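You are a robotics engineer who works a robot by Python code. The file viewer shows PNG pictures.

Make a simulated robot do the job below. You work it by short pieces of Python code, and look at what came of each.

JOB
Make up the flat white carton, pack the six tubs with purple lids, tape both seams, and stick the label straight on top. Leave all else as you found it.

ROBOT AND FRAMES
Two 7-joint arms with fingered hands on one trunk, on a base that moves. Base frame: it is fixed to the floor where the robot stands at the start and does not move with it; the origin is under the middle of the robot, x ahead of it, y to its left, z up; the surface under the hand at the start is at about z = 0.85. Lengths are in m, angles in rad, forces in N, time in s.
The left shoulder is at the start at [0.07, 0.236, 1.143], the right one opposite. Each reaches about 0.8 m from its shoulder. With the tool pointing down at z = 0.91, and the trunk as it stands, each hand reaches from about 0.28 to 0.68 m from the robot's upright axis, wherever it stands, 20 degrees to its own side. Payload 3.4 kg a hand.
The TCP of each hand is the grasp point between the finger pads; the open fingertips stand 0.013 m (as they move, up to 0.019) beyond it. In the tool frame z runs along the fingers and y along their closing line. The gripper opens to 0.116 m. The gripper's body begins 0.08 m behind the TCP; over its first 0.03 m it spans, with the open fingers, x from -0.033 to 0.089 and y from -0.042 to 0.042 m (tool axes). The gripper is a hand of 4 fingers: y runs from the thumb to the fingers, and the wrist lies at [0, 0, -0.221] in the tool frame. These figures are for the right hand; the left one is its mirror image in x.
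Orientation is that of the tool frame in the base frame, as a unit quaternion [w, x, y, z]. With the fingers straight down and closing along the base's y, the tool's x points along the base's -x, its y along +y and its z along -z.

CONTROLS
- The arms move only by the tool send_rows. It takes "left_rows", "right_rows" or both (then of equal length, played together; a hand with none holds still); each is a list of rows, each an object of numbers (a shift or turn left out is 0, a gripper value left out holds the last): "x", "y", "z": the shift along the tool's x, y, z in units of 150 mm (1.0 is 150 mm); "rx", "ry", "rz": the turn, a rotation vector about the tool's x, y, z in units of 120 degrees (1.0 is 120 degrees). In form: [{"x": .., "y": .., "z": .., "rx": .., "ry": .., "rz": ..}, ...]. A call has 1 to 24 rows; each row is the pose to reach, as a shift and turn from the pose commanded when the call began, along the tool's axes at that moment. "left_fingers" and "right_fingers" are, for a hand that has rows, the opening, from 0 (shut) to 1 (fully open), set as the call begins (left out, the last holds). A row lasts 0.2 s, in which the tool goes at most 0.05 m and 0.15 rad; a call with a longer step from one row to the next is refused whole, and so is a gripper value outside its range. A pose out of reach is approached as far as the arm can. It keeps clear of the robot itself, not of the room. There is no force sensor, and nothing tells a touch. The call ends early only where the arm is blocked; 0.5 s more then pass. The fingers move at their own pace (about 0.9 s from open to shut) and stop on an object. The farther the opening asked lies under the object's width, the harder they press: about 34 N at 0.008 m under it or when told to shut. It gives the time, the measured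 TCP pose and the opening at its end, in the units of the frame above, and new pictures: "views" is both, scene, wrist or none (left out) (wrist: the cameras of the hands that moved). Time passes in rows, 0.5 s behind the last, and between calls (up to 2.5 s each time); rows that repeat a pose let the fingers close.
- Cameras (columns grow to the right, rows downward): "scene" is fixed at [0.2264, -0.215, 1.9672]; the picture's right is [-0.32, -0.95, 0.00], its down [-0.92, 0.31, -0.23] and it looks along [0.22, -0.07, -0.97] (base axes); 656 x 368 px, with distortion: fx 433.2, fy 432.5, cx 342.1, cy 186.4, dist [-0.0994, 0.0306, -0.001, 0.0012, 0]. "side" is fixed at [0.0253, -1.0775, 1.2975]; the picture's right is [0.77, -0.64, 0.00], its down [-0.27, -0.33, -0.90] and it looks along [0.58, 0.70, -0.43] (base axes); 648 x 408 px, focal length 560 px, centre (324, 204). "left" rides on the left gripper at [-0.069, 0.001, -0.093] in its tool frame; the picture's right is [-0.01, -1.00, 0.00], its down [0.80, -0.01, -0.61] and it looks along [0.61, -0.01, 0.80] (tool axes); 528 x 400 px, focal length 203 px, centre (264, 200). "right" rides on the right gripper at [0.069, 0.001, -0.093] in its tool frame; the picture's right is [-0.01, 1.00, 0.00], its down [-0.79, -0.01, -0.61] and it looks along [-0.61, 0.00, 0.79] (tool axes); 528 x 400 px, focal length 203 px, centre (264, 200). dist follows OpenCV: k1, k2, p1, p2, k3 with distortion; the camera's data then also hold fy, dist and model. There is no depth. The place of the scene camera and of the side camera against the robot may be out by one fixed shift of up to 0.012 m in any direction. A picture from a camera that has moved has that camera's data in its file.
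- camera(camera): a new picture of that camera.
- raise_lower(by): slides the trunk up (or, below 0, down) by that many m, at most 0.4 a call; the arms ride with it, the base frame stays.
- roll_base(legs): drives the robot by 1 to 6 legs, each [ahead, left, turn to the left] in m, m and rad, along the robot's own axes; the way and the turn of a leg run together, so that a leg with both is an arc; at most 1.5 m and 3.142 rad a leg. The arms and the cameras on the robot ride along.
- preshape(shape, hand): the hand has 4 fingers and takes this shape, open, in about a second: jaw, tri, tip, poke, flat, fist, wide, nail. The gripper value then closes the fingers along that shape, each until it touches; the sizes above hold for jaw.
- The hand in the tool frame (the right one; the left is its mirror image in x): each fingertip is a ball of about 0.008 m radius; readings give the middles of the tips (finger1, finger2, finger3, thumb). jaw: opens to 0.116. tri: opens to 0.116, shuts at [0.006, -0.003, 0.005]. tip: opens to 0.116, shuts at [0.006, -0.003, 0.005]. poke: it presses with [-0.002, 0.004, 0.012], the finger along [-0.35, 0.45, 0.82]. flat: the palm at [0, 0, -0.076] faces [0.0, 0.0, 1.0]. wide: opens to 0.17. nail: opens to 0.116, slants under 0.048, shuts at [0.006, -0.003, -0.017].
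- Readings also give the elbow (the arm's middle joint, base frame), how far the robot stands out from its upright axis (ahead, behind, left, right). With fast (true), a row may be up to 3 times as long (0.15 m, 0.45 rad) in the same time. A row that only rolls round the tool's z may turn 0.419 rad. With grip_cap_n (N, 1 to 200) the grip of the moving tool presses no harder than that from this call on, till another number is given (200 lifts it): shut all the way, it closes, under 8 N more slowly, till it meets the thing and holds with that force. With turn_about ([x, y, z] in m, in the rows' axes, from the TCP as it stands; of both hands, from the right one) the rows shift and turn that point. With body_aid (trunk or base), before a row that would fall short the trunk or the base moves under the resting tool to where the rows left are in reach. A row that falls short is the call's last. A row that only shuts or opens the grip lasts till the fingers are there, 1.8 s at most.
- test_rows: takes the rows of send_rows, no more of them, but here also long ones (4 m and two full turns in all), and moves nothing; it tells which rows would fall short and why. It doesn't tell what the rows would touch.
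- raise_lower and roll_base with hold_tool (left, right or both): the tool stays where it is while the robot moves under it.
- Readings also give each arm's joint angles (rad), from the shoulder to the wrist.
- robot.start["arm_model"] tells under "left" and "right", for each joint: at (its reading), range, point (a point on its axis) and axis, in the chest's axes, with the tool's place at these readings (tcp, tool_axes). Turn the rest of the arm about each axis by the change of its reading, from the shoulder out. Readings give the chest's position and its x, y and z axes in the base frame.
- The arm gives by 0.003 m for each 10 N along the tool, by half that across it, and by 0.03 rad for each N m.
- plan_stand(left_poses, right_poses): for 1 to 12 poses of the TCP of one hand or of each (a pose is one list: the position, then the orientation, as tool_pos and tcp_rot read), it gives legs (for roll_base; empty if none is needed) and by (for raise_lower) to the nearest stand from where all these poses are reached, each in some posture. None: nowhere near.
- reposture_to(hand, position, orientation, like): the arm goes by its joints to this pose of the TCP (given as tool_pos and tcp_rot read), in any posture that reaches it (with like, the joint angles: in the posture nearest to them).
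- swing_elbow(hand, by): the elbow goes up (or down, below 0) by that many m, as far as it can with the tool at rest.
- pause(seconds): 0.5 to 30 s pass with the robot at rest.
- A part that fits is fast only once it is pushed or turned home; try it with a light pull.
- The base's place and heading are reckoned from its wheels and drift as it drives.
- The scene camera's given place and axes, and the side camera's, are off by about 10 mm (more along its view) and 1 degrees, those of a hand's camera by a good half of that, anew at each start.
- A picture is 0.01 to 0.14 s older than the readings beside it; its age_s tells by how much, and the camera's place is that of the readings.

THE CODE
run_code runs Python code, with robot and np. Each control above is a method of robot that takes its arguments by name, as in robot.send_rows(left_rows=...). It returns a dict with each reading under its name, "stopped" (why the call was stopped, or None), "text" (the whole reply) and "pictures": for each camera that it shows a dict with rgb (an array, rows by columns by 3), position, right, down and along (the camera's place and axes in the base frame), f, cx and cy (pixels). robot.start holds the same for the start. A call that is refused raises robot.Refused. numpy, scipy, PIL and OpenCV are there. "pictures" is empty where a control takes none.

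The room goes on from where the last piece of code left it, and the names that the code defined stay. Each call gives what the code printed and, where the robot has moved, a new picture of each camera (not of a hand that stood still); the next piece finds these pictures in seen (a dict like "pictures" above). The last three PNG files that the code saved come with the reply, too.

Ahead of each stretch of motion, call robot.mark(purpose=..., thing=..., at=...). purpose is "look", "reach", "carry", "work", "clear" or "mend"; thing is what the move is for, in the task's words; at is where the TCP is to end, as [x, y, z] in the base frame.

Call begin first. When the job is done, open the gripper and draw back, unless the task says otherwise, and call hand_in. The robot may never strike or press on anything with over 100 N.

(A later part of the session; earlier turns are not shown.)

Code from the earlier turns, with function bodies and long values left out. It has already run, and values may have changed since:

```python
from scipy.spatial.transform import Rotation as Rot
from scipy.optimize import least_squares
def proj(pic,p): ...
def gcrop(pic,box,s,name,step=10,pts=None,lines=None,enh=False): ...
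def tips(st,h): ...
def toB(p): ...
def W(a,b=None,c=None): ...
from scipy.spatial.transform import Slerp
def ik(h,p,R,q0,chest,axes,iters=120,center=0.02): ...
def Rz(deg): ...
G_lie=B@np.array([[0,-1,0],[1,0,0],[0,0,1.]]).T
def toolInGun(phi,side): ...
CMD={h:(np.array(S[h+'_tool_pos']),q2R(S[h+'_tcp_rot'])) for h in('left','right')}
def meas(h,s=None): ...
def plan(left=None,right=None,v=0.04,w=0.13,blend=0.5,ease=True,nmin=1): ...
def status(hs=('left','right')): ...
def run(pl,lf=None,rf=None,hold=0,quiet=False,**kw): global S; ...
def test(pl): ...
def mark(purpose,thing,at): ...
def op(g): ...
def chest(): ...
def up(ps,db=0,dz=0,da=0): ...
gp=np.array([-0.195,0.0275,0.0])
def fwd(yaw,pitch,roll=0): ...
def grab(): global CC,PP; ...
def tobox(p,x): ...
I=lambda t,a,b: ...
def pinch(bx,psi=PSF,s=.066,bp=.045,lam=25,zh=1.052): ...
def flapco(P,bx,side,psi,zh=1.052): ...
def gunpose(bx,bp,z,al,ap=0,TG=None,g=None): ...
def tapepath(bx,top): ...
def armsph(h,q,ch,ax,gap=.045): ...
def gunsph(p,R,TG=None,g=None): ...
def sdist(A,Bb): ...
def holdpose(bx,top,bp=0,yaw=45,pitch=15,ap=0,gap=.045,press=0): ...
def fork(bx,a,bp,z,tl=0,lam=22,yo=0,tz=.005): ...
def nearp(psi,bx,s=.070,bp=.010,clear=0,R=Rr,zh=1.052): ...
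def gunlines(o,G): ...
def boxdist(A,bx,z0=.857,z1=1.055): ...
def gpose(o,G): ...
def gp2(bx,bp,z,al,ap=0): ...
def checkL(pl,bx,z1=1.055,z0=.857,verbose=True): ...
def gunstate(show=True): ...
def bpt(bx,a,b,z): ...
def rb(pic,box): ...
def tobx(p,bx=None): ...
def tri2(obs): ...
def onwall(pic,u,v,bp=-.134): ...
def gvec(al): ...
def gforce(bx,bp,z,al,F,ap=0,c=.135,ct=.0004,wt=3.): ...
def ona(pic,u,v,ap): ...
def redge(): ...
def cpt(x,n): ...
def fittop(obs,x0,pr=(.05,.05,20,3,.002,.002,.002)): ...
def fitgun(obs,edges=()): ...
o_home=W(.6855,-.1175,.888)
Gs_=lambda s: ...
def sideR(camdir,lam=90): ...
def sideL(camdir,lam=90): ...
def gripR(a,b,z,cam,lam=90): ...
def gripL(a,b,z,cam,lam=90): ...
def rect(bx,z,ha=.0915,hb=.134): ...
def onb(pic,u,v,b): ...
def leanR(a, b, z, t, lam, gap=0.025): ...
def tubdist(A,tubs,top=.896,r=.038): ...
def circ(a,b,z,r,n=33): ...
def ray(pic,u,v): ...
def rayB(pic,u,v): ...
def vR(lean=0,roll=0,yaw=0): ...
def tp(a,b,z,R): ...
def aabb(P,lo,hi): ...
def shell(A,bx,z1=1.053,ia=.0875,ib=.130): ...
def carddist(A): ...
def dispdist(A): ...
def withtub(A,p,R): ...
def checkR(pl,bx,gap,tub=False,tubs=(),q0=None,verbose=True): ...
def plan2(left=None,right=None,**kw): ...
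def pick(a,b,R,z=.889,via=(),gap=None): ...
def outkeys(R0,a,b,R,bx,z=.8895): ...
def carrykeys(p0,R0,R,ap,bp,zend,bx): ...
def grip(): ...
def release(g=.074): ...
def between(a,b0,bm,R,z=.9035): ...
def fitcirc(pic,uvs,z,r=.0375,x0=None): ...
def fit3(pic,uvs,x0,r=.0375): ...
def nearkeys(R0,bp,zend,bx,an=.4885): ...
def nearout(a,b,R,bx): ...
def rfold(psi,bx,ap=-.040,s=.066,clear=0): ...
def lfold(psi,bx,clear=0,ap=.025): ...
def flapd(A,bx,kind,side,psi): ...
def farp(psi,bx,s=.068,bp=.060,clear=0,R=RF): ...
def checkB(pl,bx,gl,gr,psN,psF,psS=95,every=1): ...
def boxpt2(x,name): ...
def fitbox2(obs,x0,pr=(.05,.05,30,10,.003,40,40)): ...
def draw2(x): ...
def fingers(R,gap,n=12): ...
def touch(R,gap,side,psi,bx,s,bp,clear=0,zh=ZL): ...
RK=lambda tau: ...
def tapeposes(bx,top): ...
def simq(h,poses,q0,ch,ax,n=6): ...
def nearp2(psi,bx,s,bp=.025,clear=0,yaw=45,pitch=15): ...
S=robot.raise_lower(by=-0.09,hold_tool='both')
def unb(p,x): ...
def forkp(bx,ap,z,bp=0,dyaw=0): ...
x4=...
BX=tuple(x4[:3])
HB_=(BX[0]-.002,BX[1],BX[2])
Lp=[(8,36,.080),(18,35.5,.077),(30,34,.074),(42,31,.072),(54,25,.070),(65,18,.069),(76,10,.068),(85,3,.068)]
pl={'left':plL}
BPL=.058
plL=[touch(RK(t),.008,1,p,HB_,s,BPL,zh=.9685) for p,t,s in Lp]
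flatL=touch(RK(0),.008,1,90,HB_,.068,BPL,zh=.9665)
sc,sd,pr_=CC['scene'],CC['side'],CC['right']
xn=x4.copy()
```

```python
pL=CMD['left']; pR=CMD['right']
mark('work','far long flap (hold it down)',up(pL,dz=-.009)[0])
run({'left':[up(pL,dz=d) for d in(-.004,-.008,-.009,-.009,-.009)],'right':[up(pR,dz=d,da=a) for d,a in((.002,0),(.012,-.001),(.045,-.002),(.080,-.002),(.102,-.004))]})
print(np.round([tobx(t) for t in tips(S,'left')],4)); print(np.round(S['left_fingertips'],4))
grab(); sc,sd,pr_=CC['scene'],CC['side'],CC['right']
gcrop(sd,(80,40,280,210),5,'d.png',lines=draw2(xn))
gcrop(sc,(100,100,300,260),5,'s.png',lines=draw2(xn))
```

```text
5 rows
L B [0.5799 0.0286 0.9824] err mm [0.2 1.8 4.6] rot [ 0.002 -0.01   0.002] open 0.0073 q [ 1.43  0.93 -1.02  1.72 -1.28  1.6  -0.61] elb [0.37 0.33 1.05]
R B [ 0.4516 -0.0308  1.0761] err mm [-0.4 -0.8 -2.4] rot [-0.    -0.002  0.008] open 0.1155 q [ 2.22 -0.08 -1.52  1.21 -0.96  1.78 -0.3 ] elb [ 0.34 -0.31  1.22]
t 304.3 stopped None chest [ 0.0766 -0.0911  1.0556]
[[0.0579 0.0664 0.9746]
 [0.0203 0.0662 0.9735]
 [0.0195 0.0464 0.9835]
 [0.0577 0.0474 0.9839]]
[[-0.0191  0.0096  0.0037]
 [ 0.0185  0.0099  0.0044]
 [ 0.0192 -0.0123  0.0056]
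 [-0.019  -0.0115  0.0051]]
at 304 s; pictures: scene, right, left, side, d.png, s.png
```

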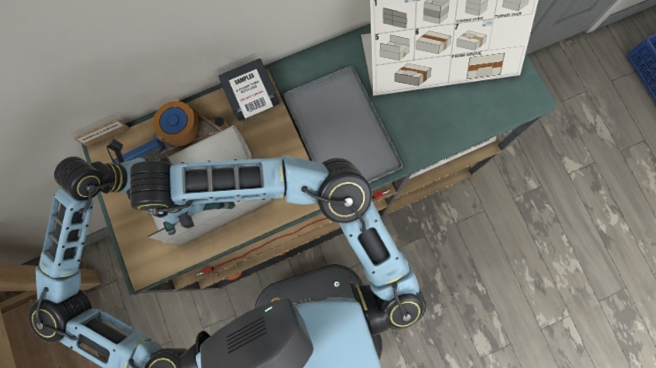

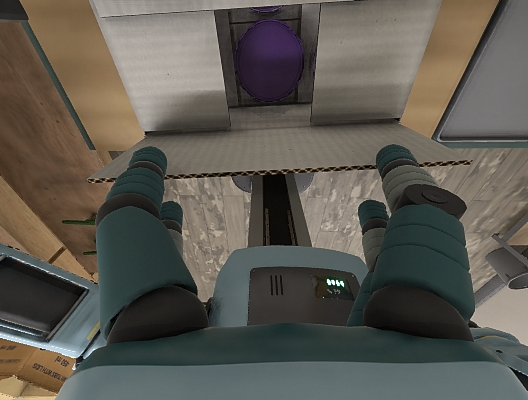

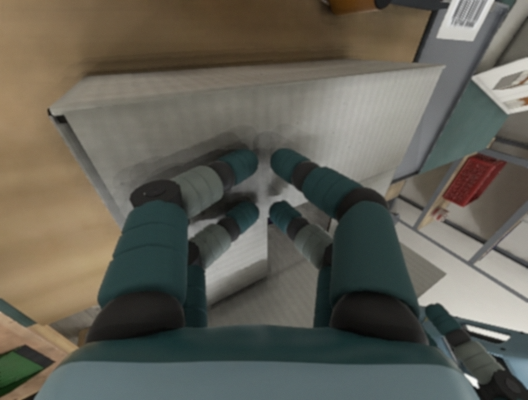

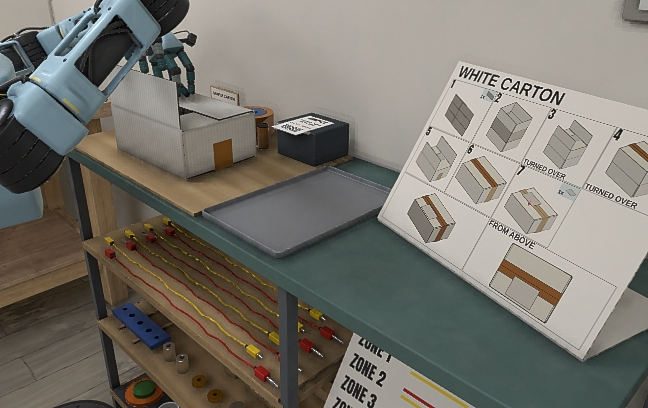

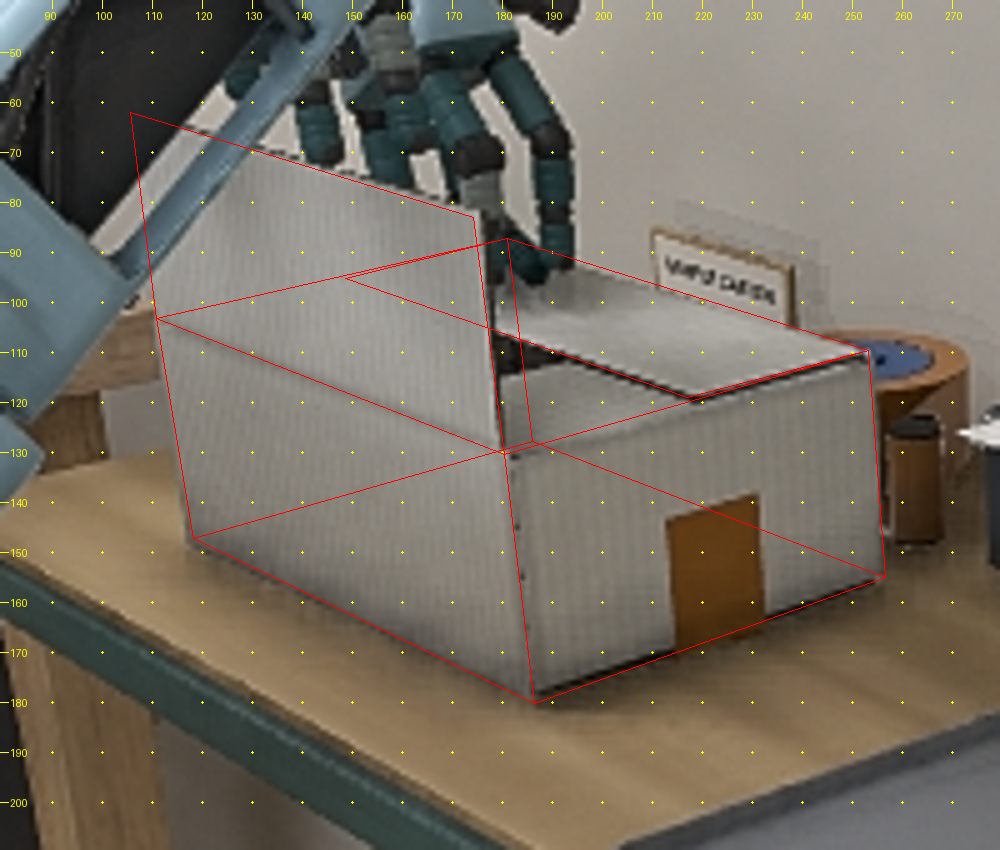

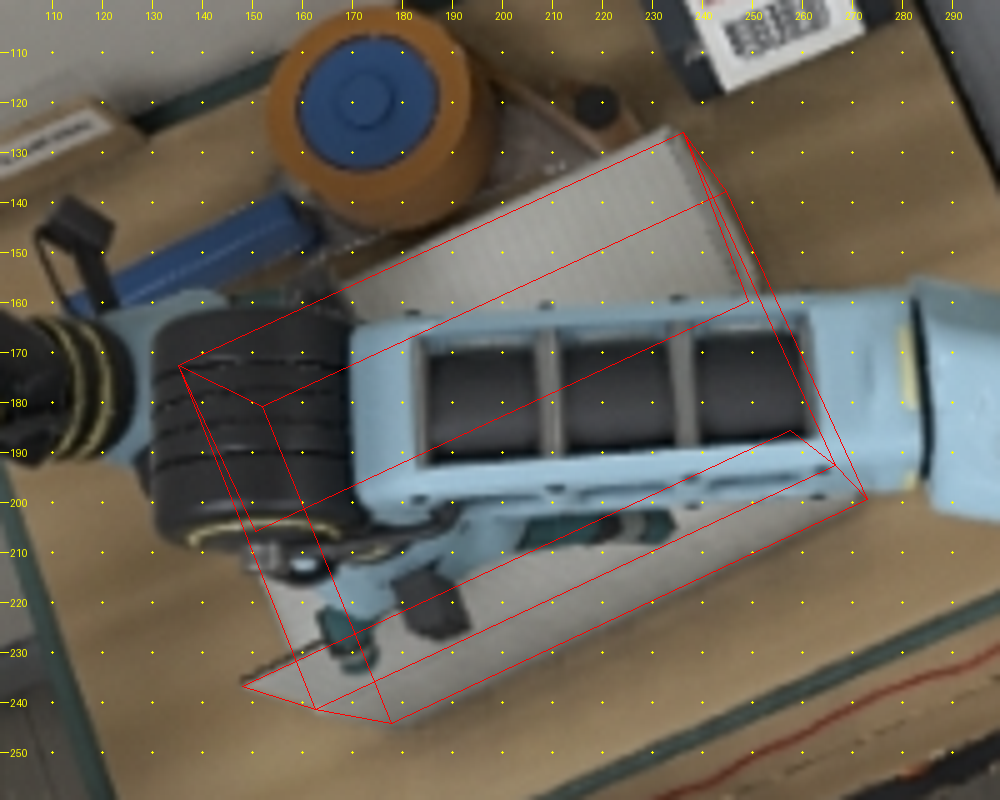

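```python
BX=(.5425,-.0325,2.0); TOP=.9665; ZN=.9645
def nearp2(psi,bx,s,bp=.02,clear=0,yaw=45,pitch=15): return touch(fwd(yaw,pitch),.045,-1,psi,bx,s,bp,clear,zh=ZN)
pre=nearp2(0,BX,.074,clear=.010,pitch=30)
k1=[(bpt(BX,-.135,.008,1.085),fwd(22,62)),(pre[0]+W(-.012,-.004,.02),fwd(41,36)),pre]
pl1=plan(right=k1,w=.145)
checkB(pl1,BX,.008,.08,1,90,every=2)
Np=[(4,30,.074),(18,28,.072),(33,25,.070),(48,22,.069),(62,19,.069),(75,16,.070),(84,15,.074)]
hp=holdpose(BX,TOP,.016,press=.003)
pl2=[nearp2(p,BX,s,pitch=t) for p,t,s in Np]+[up(hp,da=-.022,dz=.008),up(hp,da=-.006,dz=.007),up(hp,dz=.004),hp]
print([np.round(tobx(p),3) for p,_ in pl2])
sv=S['right_joint angles']; qq=simq('right',[('',*x) for x in pl1['right']],sv,*chest(),n=1)[-1][2]
S['right_joint angles']=qq; checkB({'right':pl2},BX,.008,.045,[x[0] for x in Np]+[86,87,89,90],90); S['right_joint angles']=sv
r=test({'right':pl1['right']+pl2})
```

```text
0 e 0.000 0.000 [ 1.4  0.9 -1.   1.7 -1.3  1.6 -0.6] [ 2.2 -0.  -1.5  1.3 -1.   1.7 -0.3] LR (0.074, 14, 23) Lfar (-0.002, 17) Lnear (0.079, 14) Rfar (0.122, 17) Rnear (0.013, 17)
2 e 0.000 0.000 [ 1.4  0.9 -1.   1.7 -1.3  1.6 -0.6] [ 2.3  0.1 -1.5  1.6 -1.1  1.6 -0.3] LR (0.098, 14, 23) Lfar (-0.002, 17) Lnear (0.079, 14) Rfar (0.134, 17) Rnear (0.016, 17)
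4 e 0.000 0.000 [ 1.4  0.9 -1.   1.7 -1.3  1.6 -0.6] [ 2.3  0.2 -1.4  1.8 -1.2  1.4 -0.3] LR (0.122, 14, 23) Lfar (-0.002, 17) Lnear (0.079, 14) Rfar (0.146, 17) Rnear (0.024, 17)
6 e 0.000 0.000 [ 1.4  0.9 -1.   1.7 -1.3  1.6 -0.6] [ 2.3  0.3 -1.4  2.1 -1.4  1.3 -0.3] LR (0.123, 28, 17) Lfar (-0.002, 17) Lnear (0.079, 14) Rfar (0.148, 17) Rnear (0.026, 17)
8 e 0.000 0.000 [ 1.4  0.9 -1.   1.7 -1.3  1.6 -0.6] [ 2.3  0.4 -1.4  2.3 -1.7  1.1 -0.2] LR (0.119, 28, 17) Lfar (-0.002, 17) Lnear (0.079, 14) Rfar (0.141, 29) Rnear (0.021, 29)
10 e 0.000 0.000 [ 1.4  0.9 -1.   1.7 -1.3  1.6 -0.6] [ 2.2  0.5 -1.5  2.4 -2.   0.9 -0.2] LR (0.099, 28, 17) Lfar (-0.002, 17) Lnear (0.079, 14) Rfar (0.114, 29) Rnear (0.003, 29)
[array([-0.112,  0.02 ,  1.058]), array([-0.095,  0.02 ,  1.055]), array([-0.079,  0.02 ,  1.048]), array([-0.065,  0.02 ,  1.038]), array([-0.054,  0.02 ,  1.025]), array([-0.046,  0.02 ,  1.012]), array([-0.038,  0.02 ,  1.002]), array([-0.022,  0.017,  0.999]), array([-0.006,  0.016,  0.998]), array([0.   , 0.016, 0.995]), array([0.   , 0.016, 0.991])]
0 e 0.000 0.000 [ 1.4  0.9 -1.   1.7 -1.3  1.6 -0.6] [ 2.1  0.5 -1.5  2.4 -2.   0.9 -0.2] LR (0.089, 28, 17) Lfar (-0.002, 17) Lnear (0.074, 14) Rfar (0.109, 29) Rnear (-0.0, 29)
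1 e 0.000 0.000 [ 1.4  0.9 -1.   1.7 -1.3  1.6 -0.6] [ 2.1  0.5 -1.6  2.3 -2.1  0.9 -0.2] LR (0.074, 28, 17) Lfar (-0.002, 17) Lnear (0.054, 14) Rfar (0.093, 29) Rnear (-0.0, 29)
2 e 0.000 0.000 [ 1.4  0.9 -1.   1.7 -1.3  1.6 -0.6] [ 2.   0.5 -1.6  2.3 -2.2  0.9 -0.2] LR (0.058, 28, 17) Lfar (-0.002, 17) Lnear (0.037, 14) Rfar (0.076, 29) Rnear (-0.001, 29)
3 e 0.000 0.000 [ 1.4  0.9 -1.   1.7 -1.3  1.6 -0.6] [ 2.   0.5 -1.6  2.3 -2.4  0.9 -0.2] LR (0.044, 28, 17) Lfar (-0.002, 17) Lnear (0.025, 41) Rfar (0.058, 29) Rnear (-0.001, 29)
4 e 0.000 0.000 [ 1.4  0.9 -1.   1.7 -1.3  1.6 -0.6] [ 1.9  0.5 -1.7  2.3 -2.6  0.9 -0.1] LR (0.035, 28, 17) Lfar (-0.002, 17) Lnear (0.015, 41) Rfar (0.041, 29) Rnear (-0.001, 29)
5 e 0.000 0.000 [ 1.4  0.9 -1.   1.7 -1.3  1.6 -0.6] [ 1.8  0.5 -1.7  2.3 -2.7  0.8 -0.1] LR (0.031, 28, 17) Lfar (-0.002, 17) Lnear (0.008, 21) Rfar (0.025, 29) Rnear (-0.001, 29)
6 e 0.000 0.000 [ 1.4  0.9 -1.   1.7 -1.3  1.6 -0.6] [ 1.7  0.5 -1.7  2.3 -2.8  0.8 -0.1] LR (0.028, 27, 17) Lfar (-0.002, 17) Lnear (0.007, 18) Rfar (0.013, 29) Rnear (-0.001, 29)
7 e 0.000 0.000 [ 1.4  0.9 -1.   1.7 -1.3  1.6 -0.6] [ 1.7  0.6 -1.7  2.3 -2.8  0.8 -0.1] LR (0.024, 26, 17) Lfar (-0.002, 17) Lnear (0.008, 18) Rfar (0.004, 29) Rnear (-0.003, 29)
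8 e 0.000 0.000 [ 1.4  0.9 -1.   1.7 -1.3  1.6 -0.6] [ 1.7  0.5 -1.7  2.2 -2.8  0.7 -0.2] LR (0.02, 26, 23) Lfar (-0.002, 17) Lnear (0.008, 17) Rfar (0.003, 29) Rnear (-0.001, 35)
9 e 0.000 0.000 [ 1.4  0.9 -1.   1.7 -1.3  1.6 -0.6] [ 1.7  0.5 -1.7  2.2 -2.8  0.7 -0.2] LR (0.014, 26, 23) Lfar (-0.002, 17) Lnear (0.008, 17) Rfar (-0.0, 29) Rnear (-0.002, 35)
10 e 0.000 0.000 [ 1.4  0.9 -1.   1.7 -1.3  1.6 -0.6] [ 1.6  0.5 -1.7  2.2 -2.8  0.7 -0.2] LR (0.014, 25, 23) Lfar (-0.002, 17) Lnear (0.008, 17) Rfar (-0.004, 29) Rnear (-0.004, 35)
22 rows: every row is in reach
right fingertips at the last pose, as now bent (base frame): [[0.6, 0.003, 1.006], [0.594, -0.005, 0.97], [0.489, 0.075, 0.97], [0.495, 0.083, 1.005]]
at 304 s; pictures: scene, side
```

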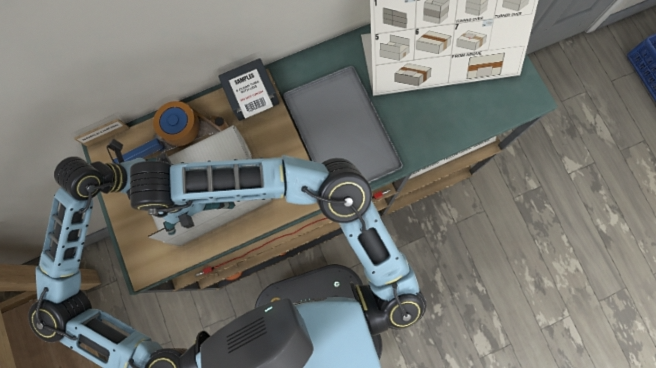

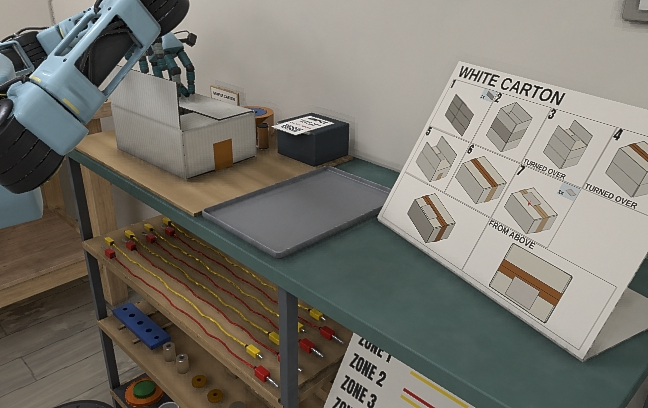

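```python
pre=nearp2(0,BX,.074,bp=.032,clear=.012,pitch=30)
k1=[(bpt(BX,-.135,.012,1.085),fwd(22,62)),(pre[0]+W(-.012,-.004,.02),fwd(41,36)),pre]
pl1=plan(right=k1,w=.145)
pl2=[nearp2(p,BX,s,bp=.032 if p<70 else .028,pitch=t) for p,t,s in Np]+[up(hp,da=-.022,db=.006,dz=.008),up(hp,da=-.006,db=.001,dz=.007),up(hp,dz=.004),hp]
mark('reach','near long flap',pre[0])
run(pl1,rf=op(.045),quiet=True); print('opening',S['right_opening'])
mark('work','near long flap',hp[0])
run({'right':pl2[:4]}); status(['left'])
grab(); sc,sd,pr_=CC['scene'],CC['side'],CC['right']
xn=np.array([*BX,-1,.9655,48,90])
gcrop(sd,(80,40,280,210),5,'d.png',lines=draw2(xn))
gcrop(sc,(100,100,300,260),5,'s.png',lines=draw2(xn))
```

```text
opening 0.0445
4 rows
R B [ 0.4744 -0.0043  1.0367] err mm [-2.3 -1.5 -0.9] rot [-0.005  0.003  0.004] open 0.0435 q [ 2.02  0.48 -1.67  2.31 -2.4   0.85 -0.11] elb [ 0.34 -0.46  1.16]
t 309.2 stopped None chest [ 0.074  -0.0914  1.055 ]
L B [0.5795 0.0264 0.9849] err mm [-0.3 -0.5  7.1] rot [ 0.002 -0.009  0.006] open 0.0076 q [ 1.44  0.93 -1.02  1.7  -1.28  1.6  -0.61] elb [0.37 0.32 1.04]
t 309.2 stopped None chest [ 0.074  -0.0914  1.055 ]
at 310 s; pictures: scene, right, side, d.png, s.png
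```

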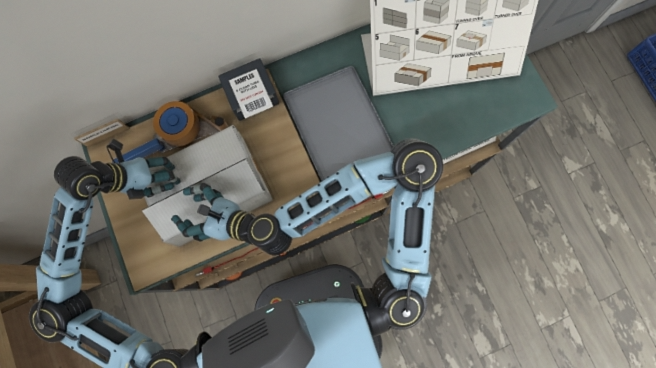

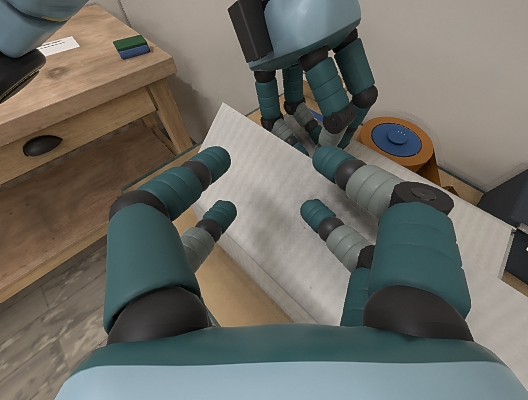

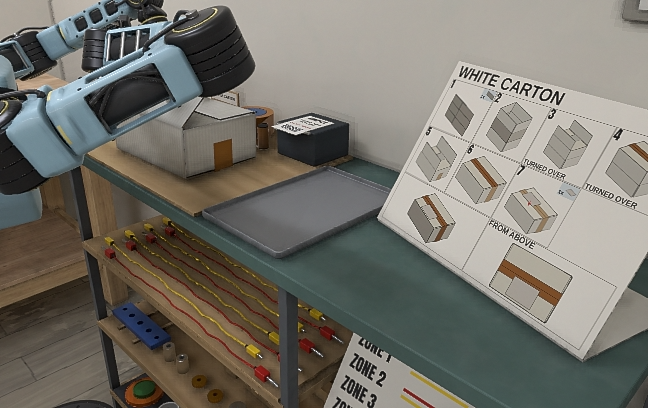

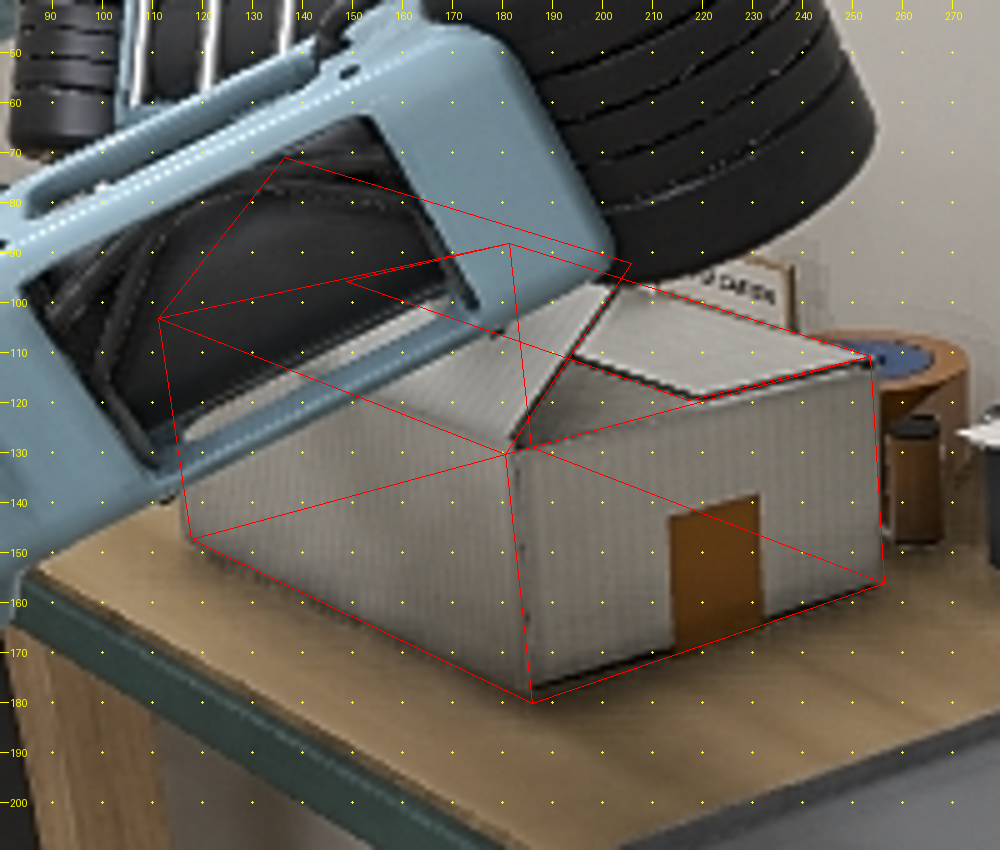

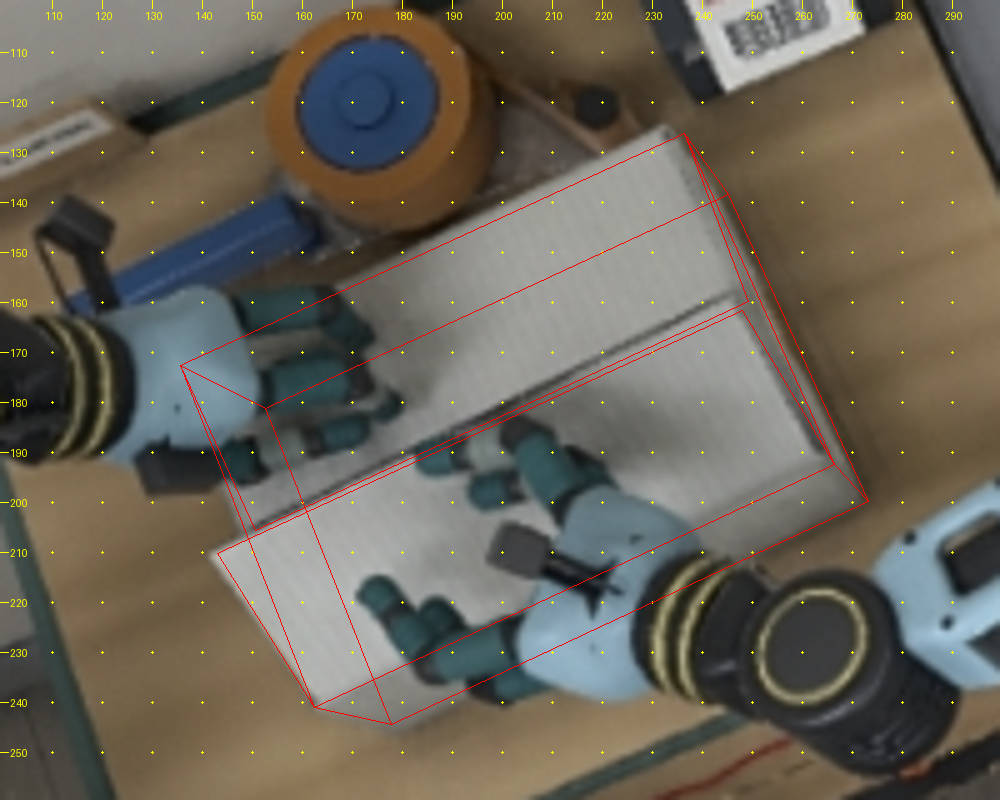

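```python
BX=(.5432,-.031,2.0); TOP=.968; ZN=.9665
hp=holdpose(BX,TOP,.016,press=.001)
rr=[nearp2(p,BX,s,bp=.032 if p<70 else .028,pitch=t) for p,t,s in Np[4:]]+[up(hp,da=-.022,db=.006,dz=.007),up(hp,da=-.006,db=.001,dz=.006),up(hp,dz=.003),hp]
pL=CMD['left']; ll=[up(pL,dz=d) for d in(.001,.002,.003,.003,.003,.003,.003)]
run({'left':ll,'right':rr})
print(np.round([tobx(t) for t in tips(S,'right')],4)); print(np.round([tobx(t) for t in tips(S,'left')],4))
grab(); sc,sd,pr_=CC['scene'],CC['side'],CC['right']
xn=np.array([*BX,0,.966,90,90])
gcrop(sd,(100,60,280,200),5.5,'d.png',lines=draw2(xn))
gcrop(sc,(110,110,290,255),5.5,'s.png',lines=draw2(xn))
```

```text
7 rows
L B [0.5792 0.026  0.9845] err mm [-0.6 -0.9  3.7] rot [ 0.004 -0.001  0.005] open 0.0079 q [ 1.43  0.93 -1.02  1.71 -1.28  1.6  -0.61] elb [0.37 0.32 1.04]
R B [ 0.543  -0.0146  0.9921] err mm [ 0.3  0.3 -2.5] rot [0.004 0.008 0.012] open 0.0453 q [ 1.78  0.53 -1.77  2.18 -2.84  0.68 -0.03] elb [ 0.35 -0.47  1.1 ]
t 311.6 stopped None chest [ 0.0749 -0.0925  1.0571]
[[ 0.0293  0.0024  1.0096]
 [ 0.0227 -0.0047  0.9719]
 [-0.0224  0.0387  0.9729]
 [-0.0149  0.0445  1.0087]]
[[0.0573 0.0658 0.9732]
 [0.0192 0.0647 0.973 ]
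 [0.0188 0.0421 0.9857]
 [0.057  0.0433 0.9858]]
at 312 s; pictures: scene, right, side, d.png, s.png
```

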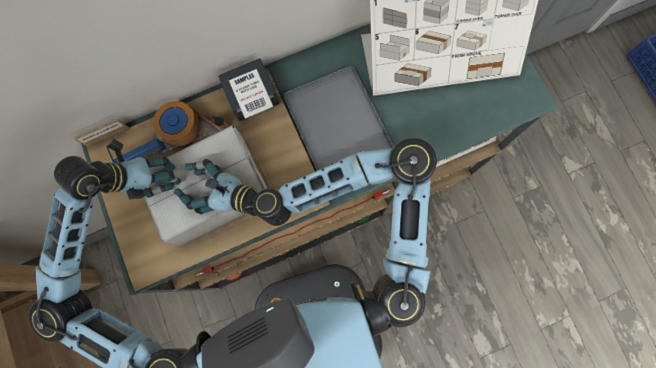

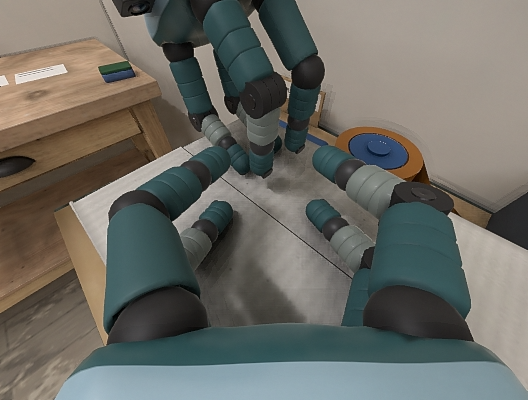

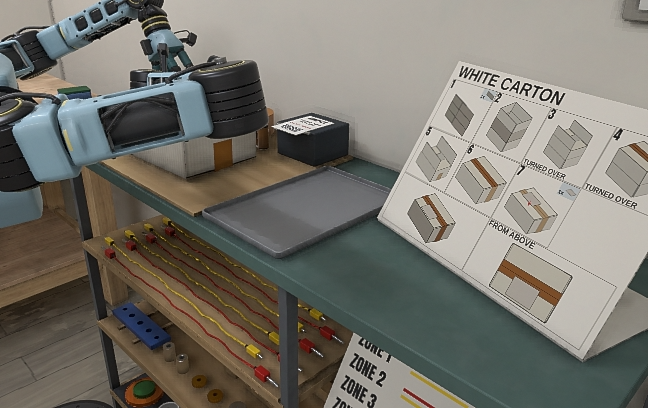

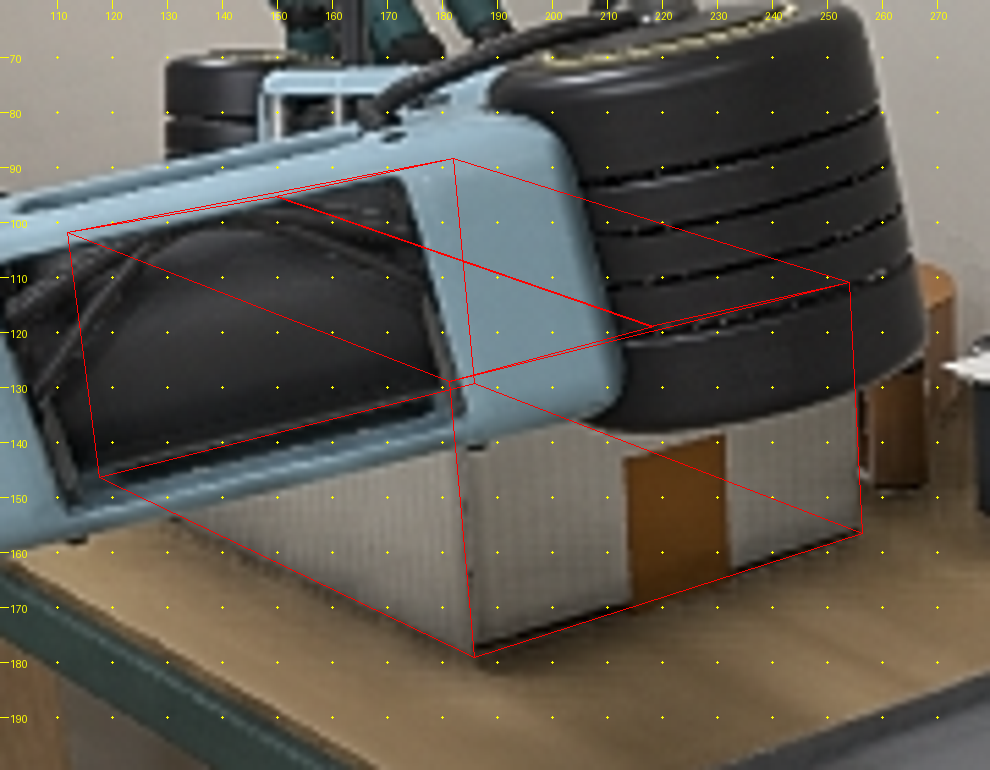

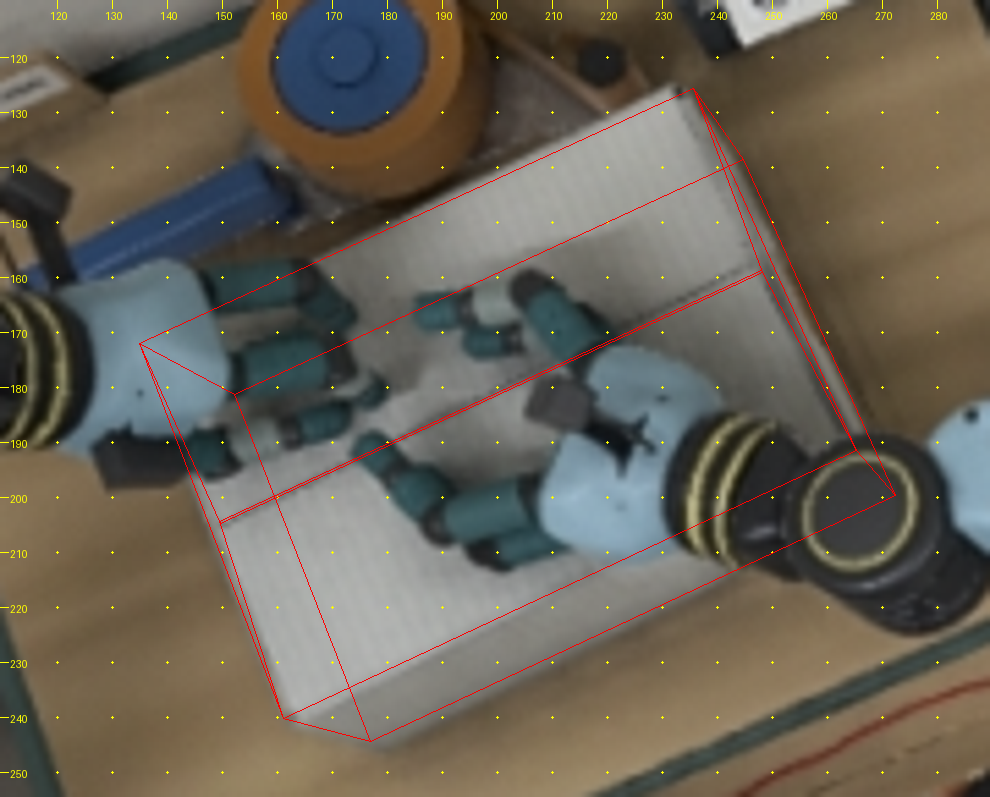

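```python
Rg=G_lie@toolInGun(30,1); pg=o_home+G_lie@gp-Rg[:,2]*.005
preg=(pg-Rg[:,2]*.085,Rg); print(np.round(toB(pg),4),np.round(toB(preg[0]),4))
pL=CMD['left']; sl=Slerp([0,1],Rot.from_matrix([pL[1],Rg]))
lk=[(pL[0]+W(.006,.012,.03),sl(.08).as_matrix()),(W(.675,.105,1.02),sl(.7).as_matrix()),preg]
plL=plan(left=lk,v=.042,w=.14)['left']
hp2=up(hp,dz=-.004)
pl={'left':plL,'right':[up(hp,dz=-.003)]+[hp2]*(len(plL)-1)}
ch,ax=chest(); q=np.array(S['left_joint angles'])
for i,(p,R) in enumerate(plL):
    q,e,el=ik('left',p,R,q,ch,ax,iters=40,center=.005); A=armsph('left',q,ch,ax,.06)
    if i%2==0: print(i,np.round(toB(p),3),round(e,3),boxdist(A,BX,z1=.967),sdist(A,armsph('right',np.array(S['right_joint angles']),ch,ax)),'amax',round(max(toB(o)[0]+r for o,r in zip(*A)),3))
mark('reach','tape gun',pg)
run(pl,lf=.36)
print(np.round([tobx(t) for t in tips(S,'right')],4))
grab(); sc,sd,pr_=CC['scene'],CC['side'],CC['right']
gcrop(CC['left'],(100,0,440,340),3,'w.png',step=20,lines=gunlines(o_home,G_lie))
gcrop(sc,(110,90,290,255),5.5,'s.png',lines=draw2(xn)+gunlines(o_home,G_lie))
```

```text
[0.713  0.08   0.8923] [0.713  0.1225 0.9659]
0 [0.583 0.034 1.   ] 0.0 (0.001, 29) (0.011, 23, 17) amax 0.673
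2 [0.605 0.053 1.013] 0.0 (0.012, 29) (0.042, 23, 17) amax 0.691
4 [0.629 0.071 1.015] 0.0 (0.015, 29) (0.078, 23, 17) amax 0.707
6 [0.653 0.089 1.018] 0.0 (0.023, 29) (0.106, 17, 23) amax 0.719
8 [0.676 0.105 1.014] 0.0 (0.033, 29) (0.127, 17, 23) amax 0.744
10 [0.698 0.115 0.988] 0.0 (0.027, 17) (0.145, 17, 17) amax 0.766
12 [0.713 0.122 0.966] 0.0 (0.035, 18) (0.159, 18, 17) amax 0.778
13 rows
L B [0.7123 0.1218 0.9645] err mm [-0.7 -0.7 -1.4] rot [ 0.004  0.002 -0.004] open 0.061 q [ 1.61  0.61 -1.16  0.71 -1.36  1.76  0.28] elb [0.42 0.25 1.08]
R B [ 0.5435 -0.0145  0.9922] err mm [0.8 0.5 1.6] rot [0.002 0.003 0.006] open 0.0445 q [ 1.77  0.53 -1.77  2.18 -2.86  0.69 -0.03] elb [ 0.36 -0.47  1.1 ]
t 314.8 stopped None chest [ 0.0769 -0.0914  1.0569]
[[ 0.0296  0.0024  1.0099]
 [ 0.0219 -0.0044  0.9722]
 [-0.0205  0.0376  0.9725]
 [-0.0143  0.0447  1.0086]]
at 315 s; pictures: scene, left, side, w.png, s.png
```

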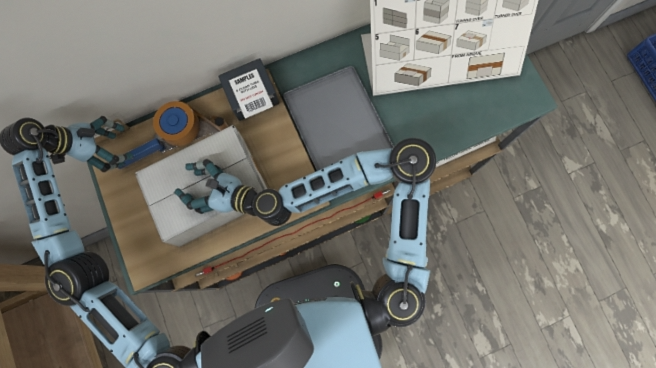

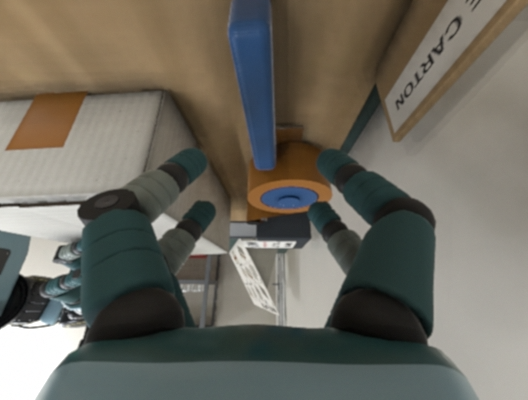

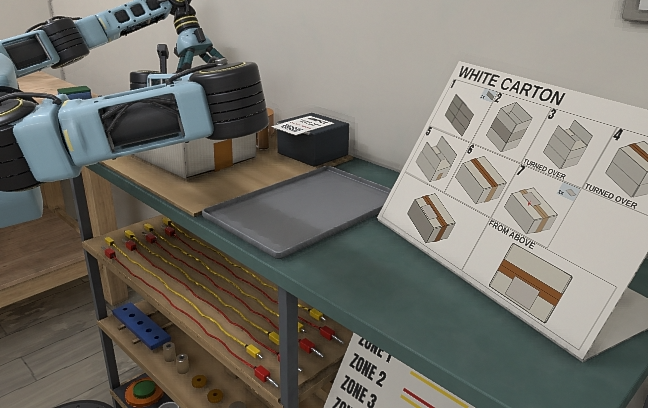

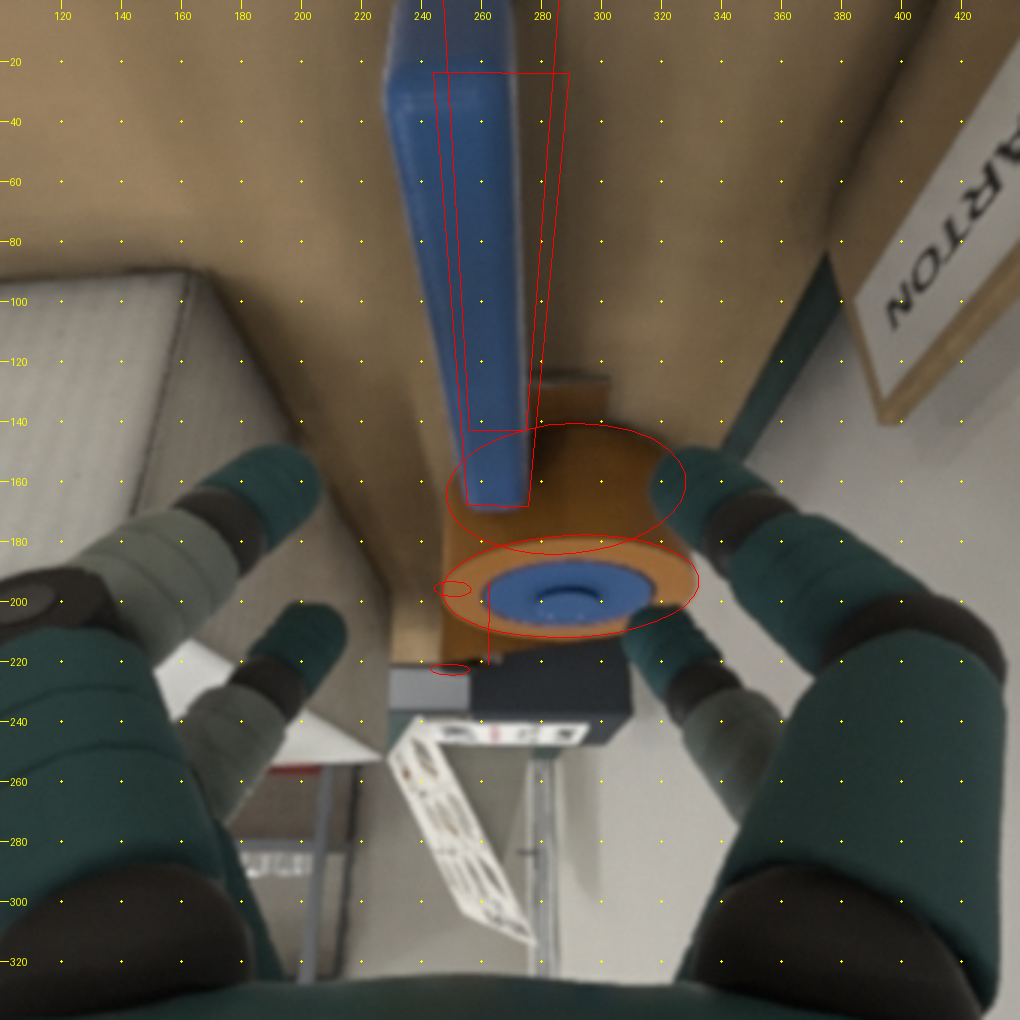

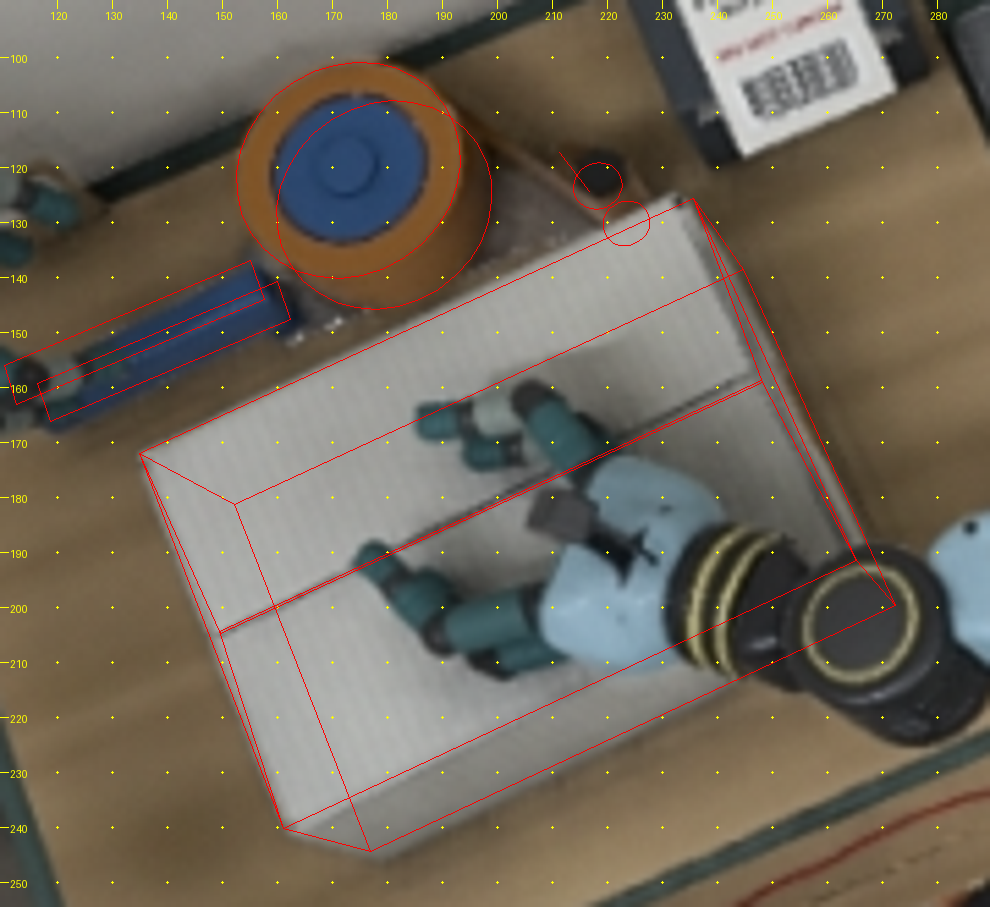

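```python
lc=CC['left']
obs=[(lc,(-.292,.017,.016),228.5,24),(lc,(-.292,.038,.016),271,22.5),(lc,(-.166,.017,.016),255,169.5),(lc,(-.166,.038,.016),275,169),(lc,(-.1065,.058,.026),289,198),(sc,(0,0,.026),219,120.8),(sc,(-.1065,.058,.026),173,120)]
def f(x):
    G=Rz(x[2])@G_lie; o=W(x[0],x[1],x[3]); return np.r_[np.concatenate([proj(p,o+G@np.array(q))[0]-[u,v] for p,q,u,v in obs]),(x[3]-.888)/.001]
s=least_squares(f,[.688,-.1175,2,.888],x_scale=[.01,.01,1,.01]); print(np.round(s.x,4),np.round(s.fun,1))
og=W(s.x[0],s.x[1],.888); Gn=Rz(s.x[2])@G_lie
Rg=Gn@toolInGun(30,1); pg=og+Gn@gp-Rg[:,2]*.005; print(np.round(toB(pg),4))
xt=fittop([(sc,'FL',135,171.5),(sc,'NL',161,240),(sc,'FR',234.5,125)],[.5432,-.030,2.2,0,.966,.0915,.132])
gcrop(lc,(100,0,440,340),3,'w.png',step=20,lines=gunlines(og,Gn)+draw2(xn))
```

```text
[ 0.6922 -0.1187  2.8409  0.8877] [-1.   1.   1.4 -0.  -1.2 -1.3 -1.  -1.3  1.1  0.9 -1.3  0.1 -1.2 -0.2 -0.3]
[0.7099 0.08   0.8923]
top [ 0.5447 -0.0302  2.3237  0.4734  0.9659  0.0909  0.1319] [-0.1 -0.1  0.1  0.1  0.   0. ]
at 315 s; pictures: w.png
```

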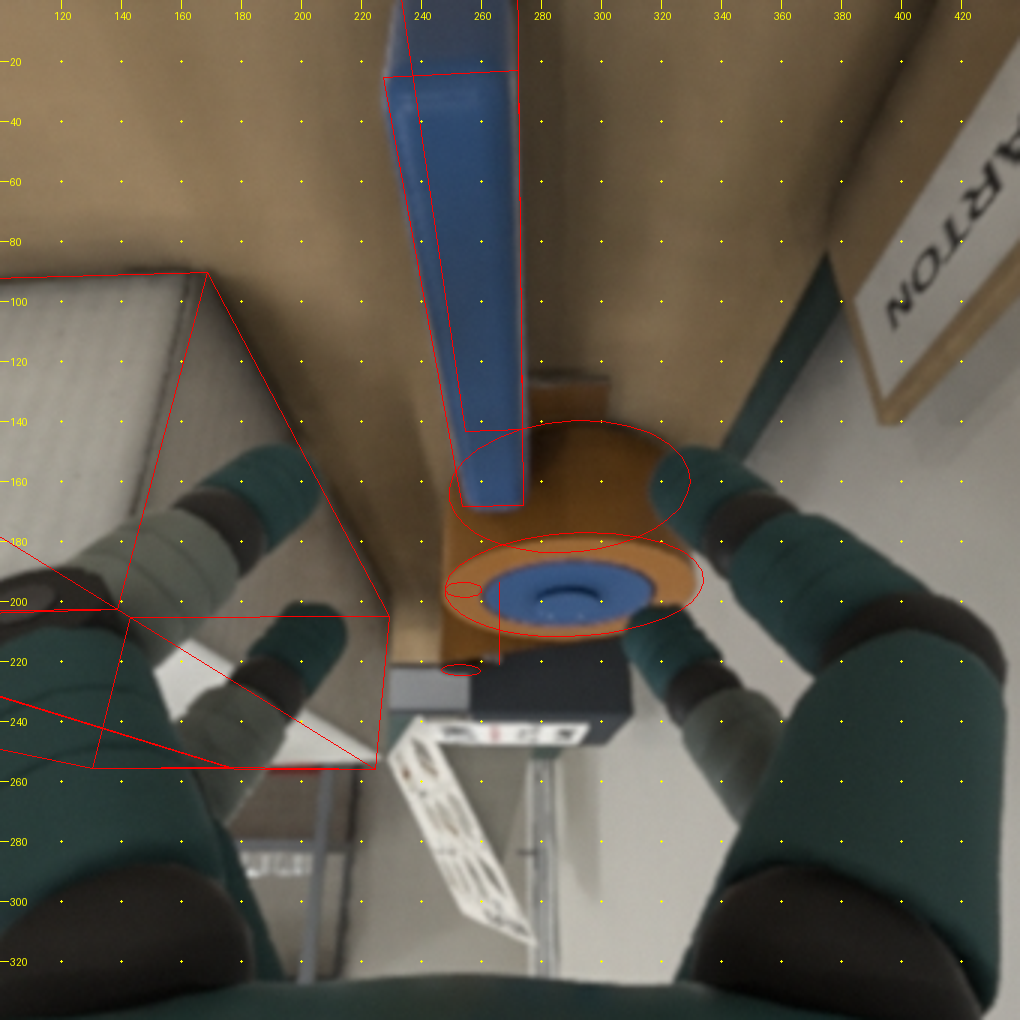

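```python
BX=(.5445,-.0302,2.3); TOP=.9655
pgc=(pg+W(.0005,0,0),Rg)
run(plan(left=[pgc],v=.03,w=.12),lf=.26,quiet=True)
run({'left':[pgc]*3},lf=.05,grip_cap_n=200)
T=tips(S,'left'); print(np.round((T-og)@Gn,4))
pm,Rm=meas('left'); TGa=Gn.T@Rm; ga=Gn.T@(pm-og); GOFF=0; print(np.round(TGa,3),np.round(ga,4))
grab()
gcrop(CC['left'],(100,60,440,340),3,'w.png',step=20,lines=gunlines(og,Gn))
gcrop(CC['scene'],(90,90,270,200),5.5,'s.png',lines=gunlines(og,Gn))
```

```text
3 rows
L B [0.7101 0.0795 0.8906] err mm [-0.3 -0.5 -1.7] rot [ 0.006 -0.004 -0.001] open 0.0218 q [ 1.43  0.68 -1.17  0.98 -1.37  1.54  0.43] elb [0.41 0.26 1.04]
t 318.0 stopped None chest [ 0.0773 -0.0915  1.0569]
[[-0.2115  0.0107 -0.0101]
 [-0.1791  0.0123  0.0096]
 [-0.1785  0.0433  0.0085]
 [-0.2118  0.0427 -0.0085]]
[[ 0.869 -0.001  0.495]
 [-0.003 -1.     0.003]
 [ 0.495 -0.004 -0.869]] [-0.197   0.0277  0.0026]
at 318 s; pictures: scene, left, side, w.png, s.png
```

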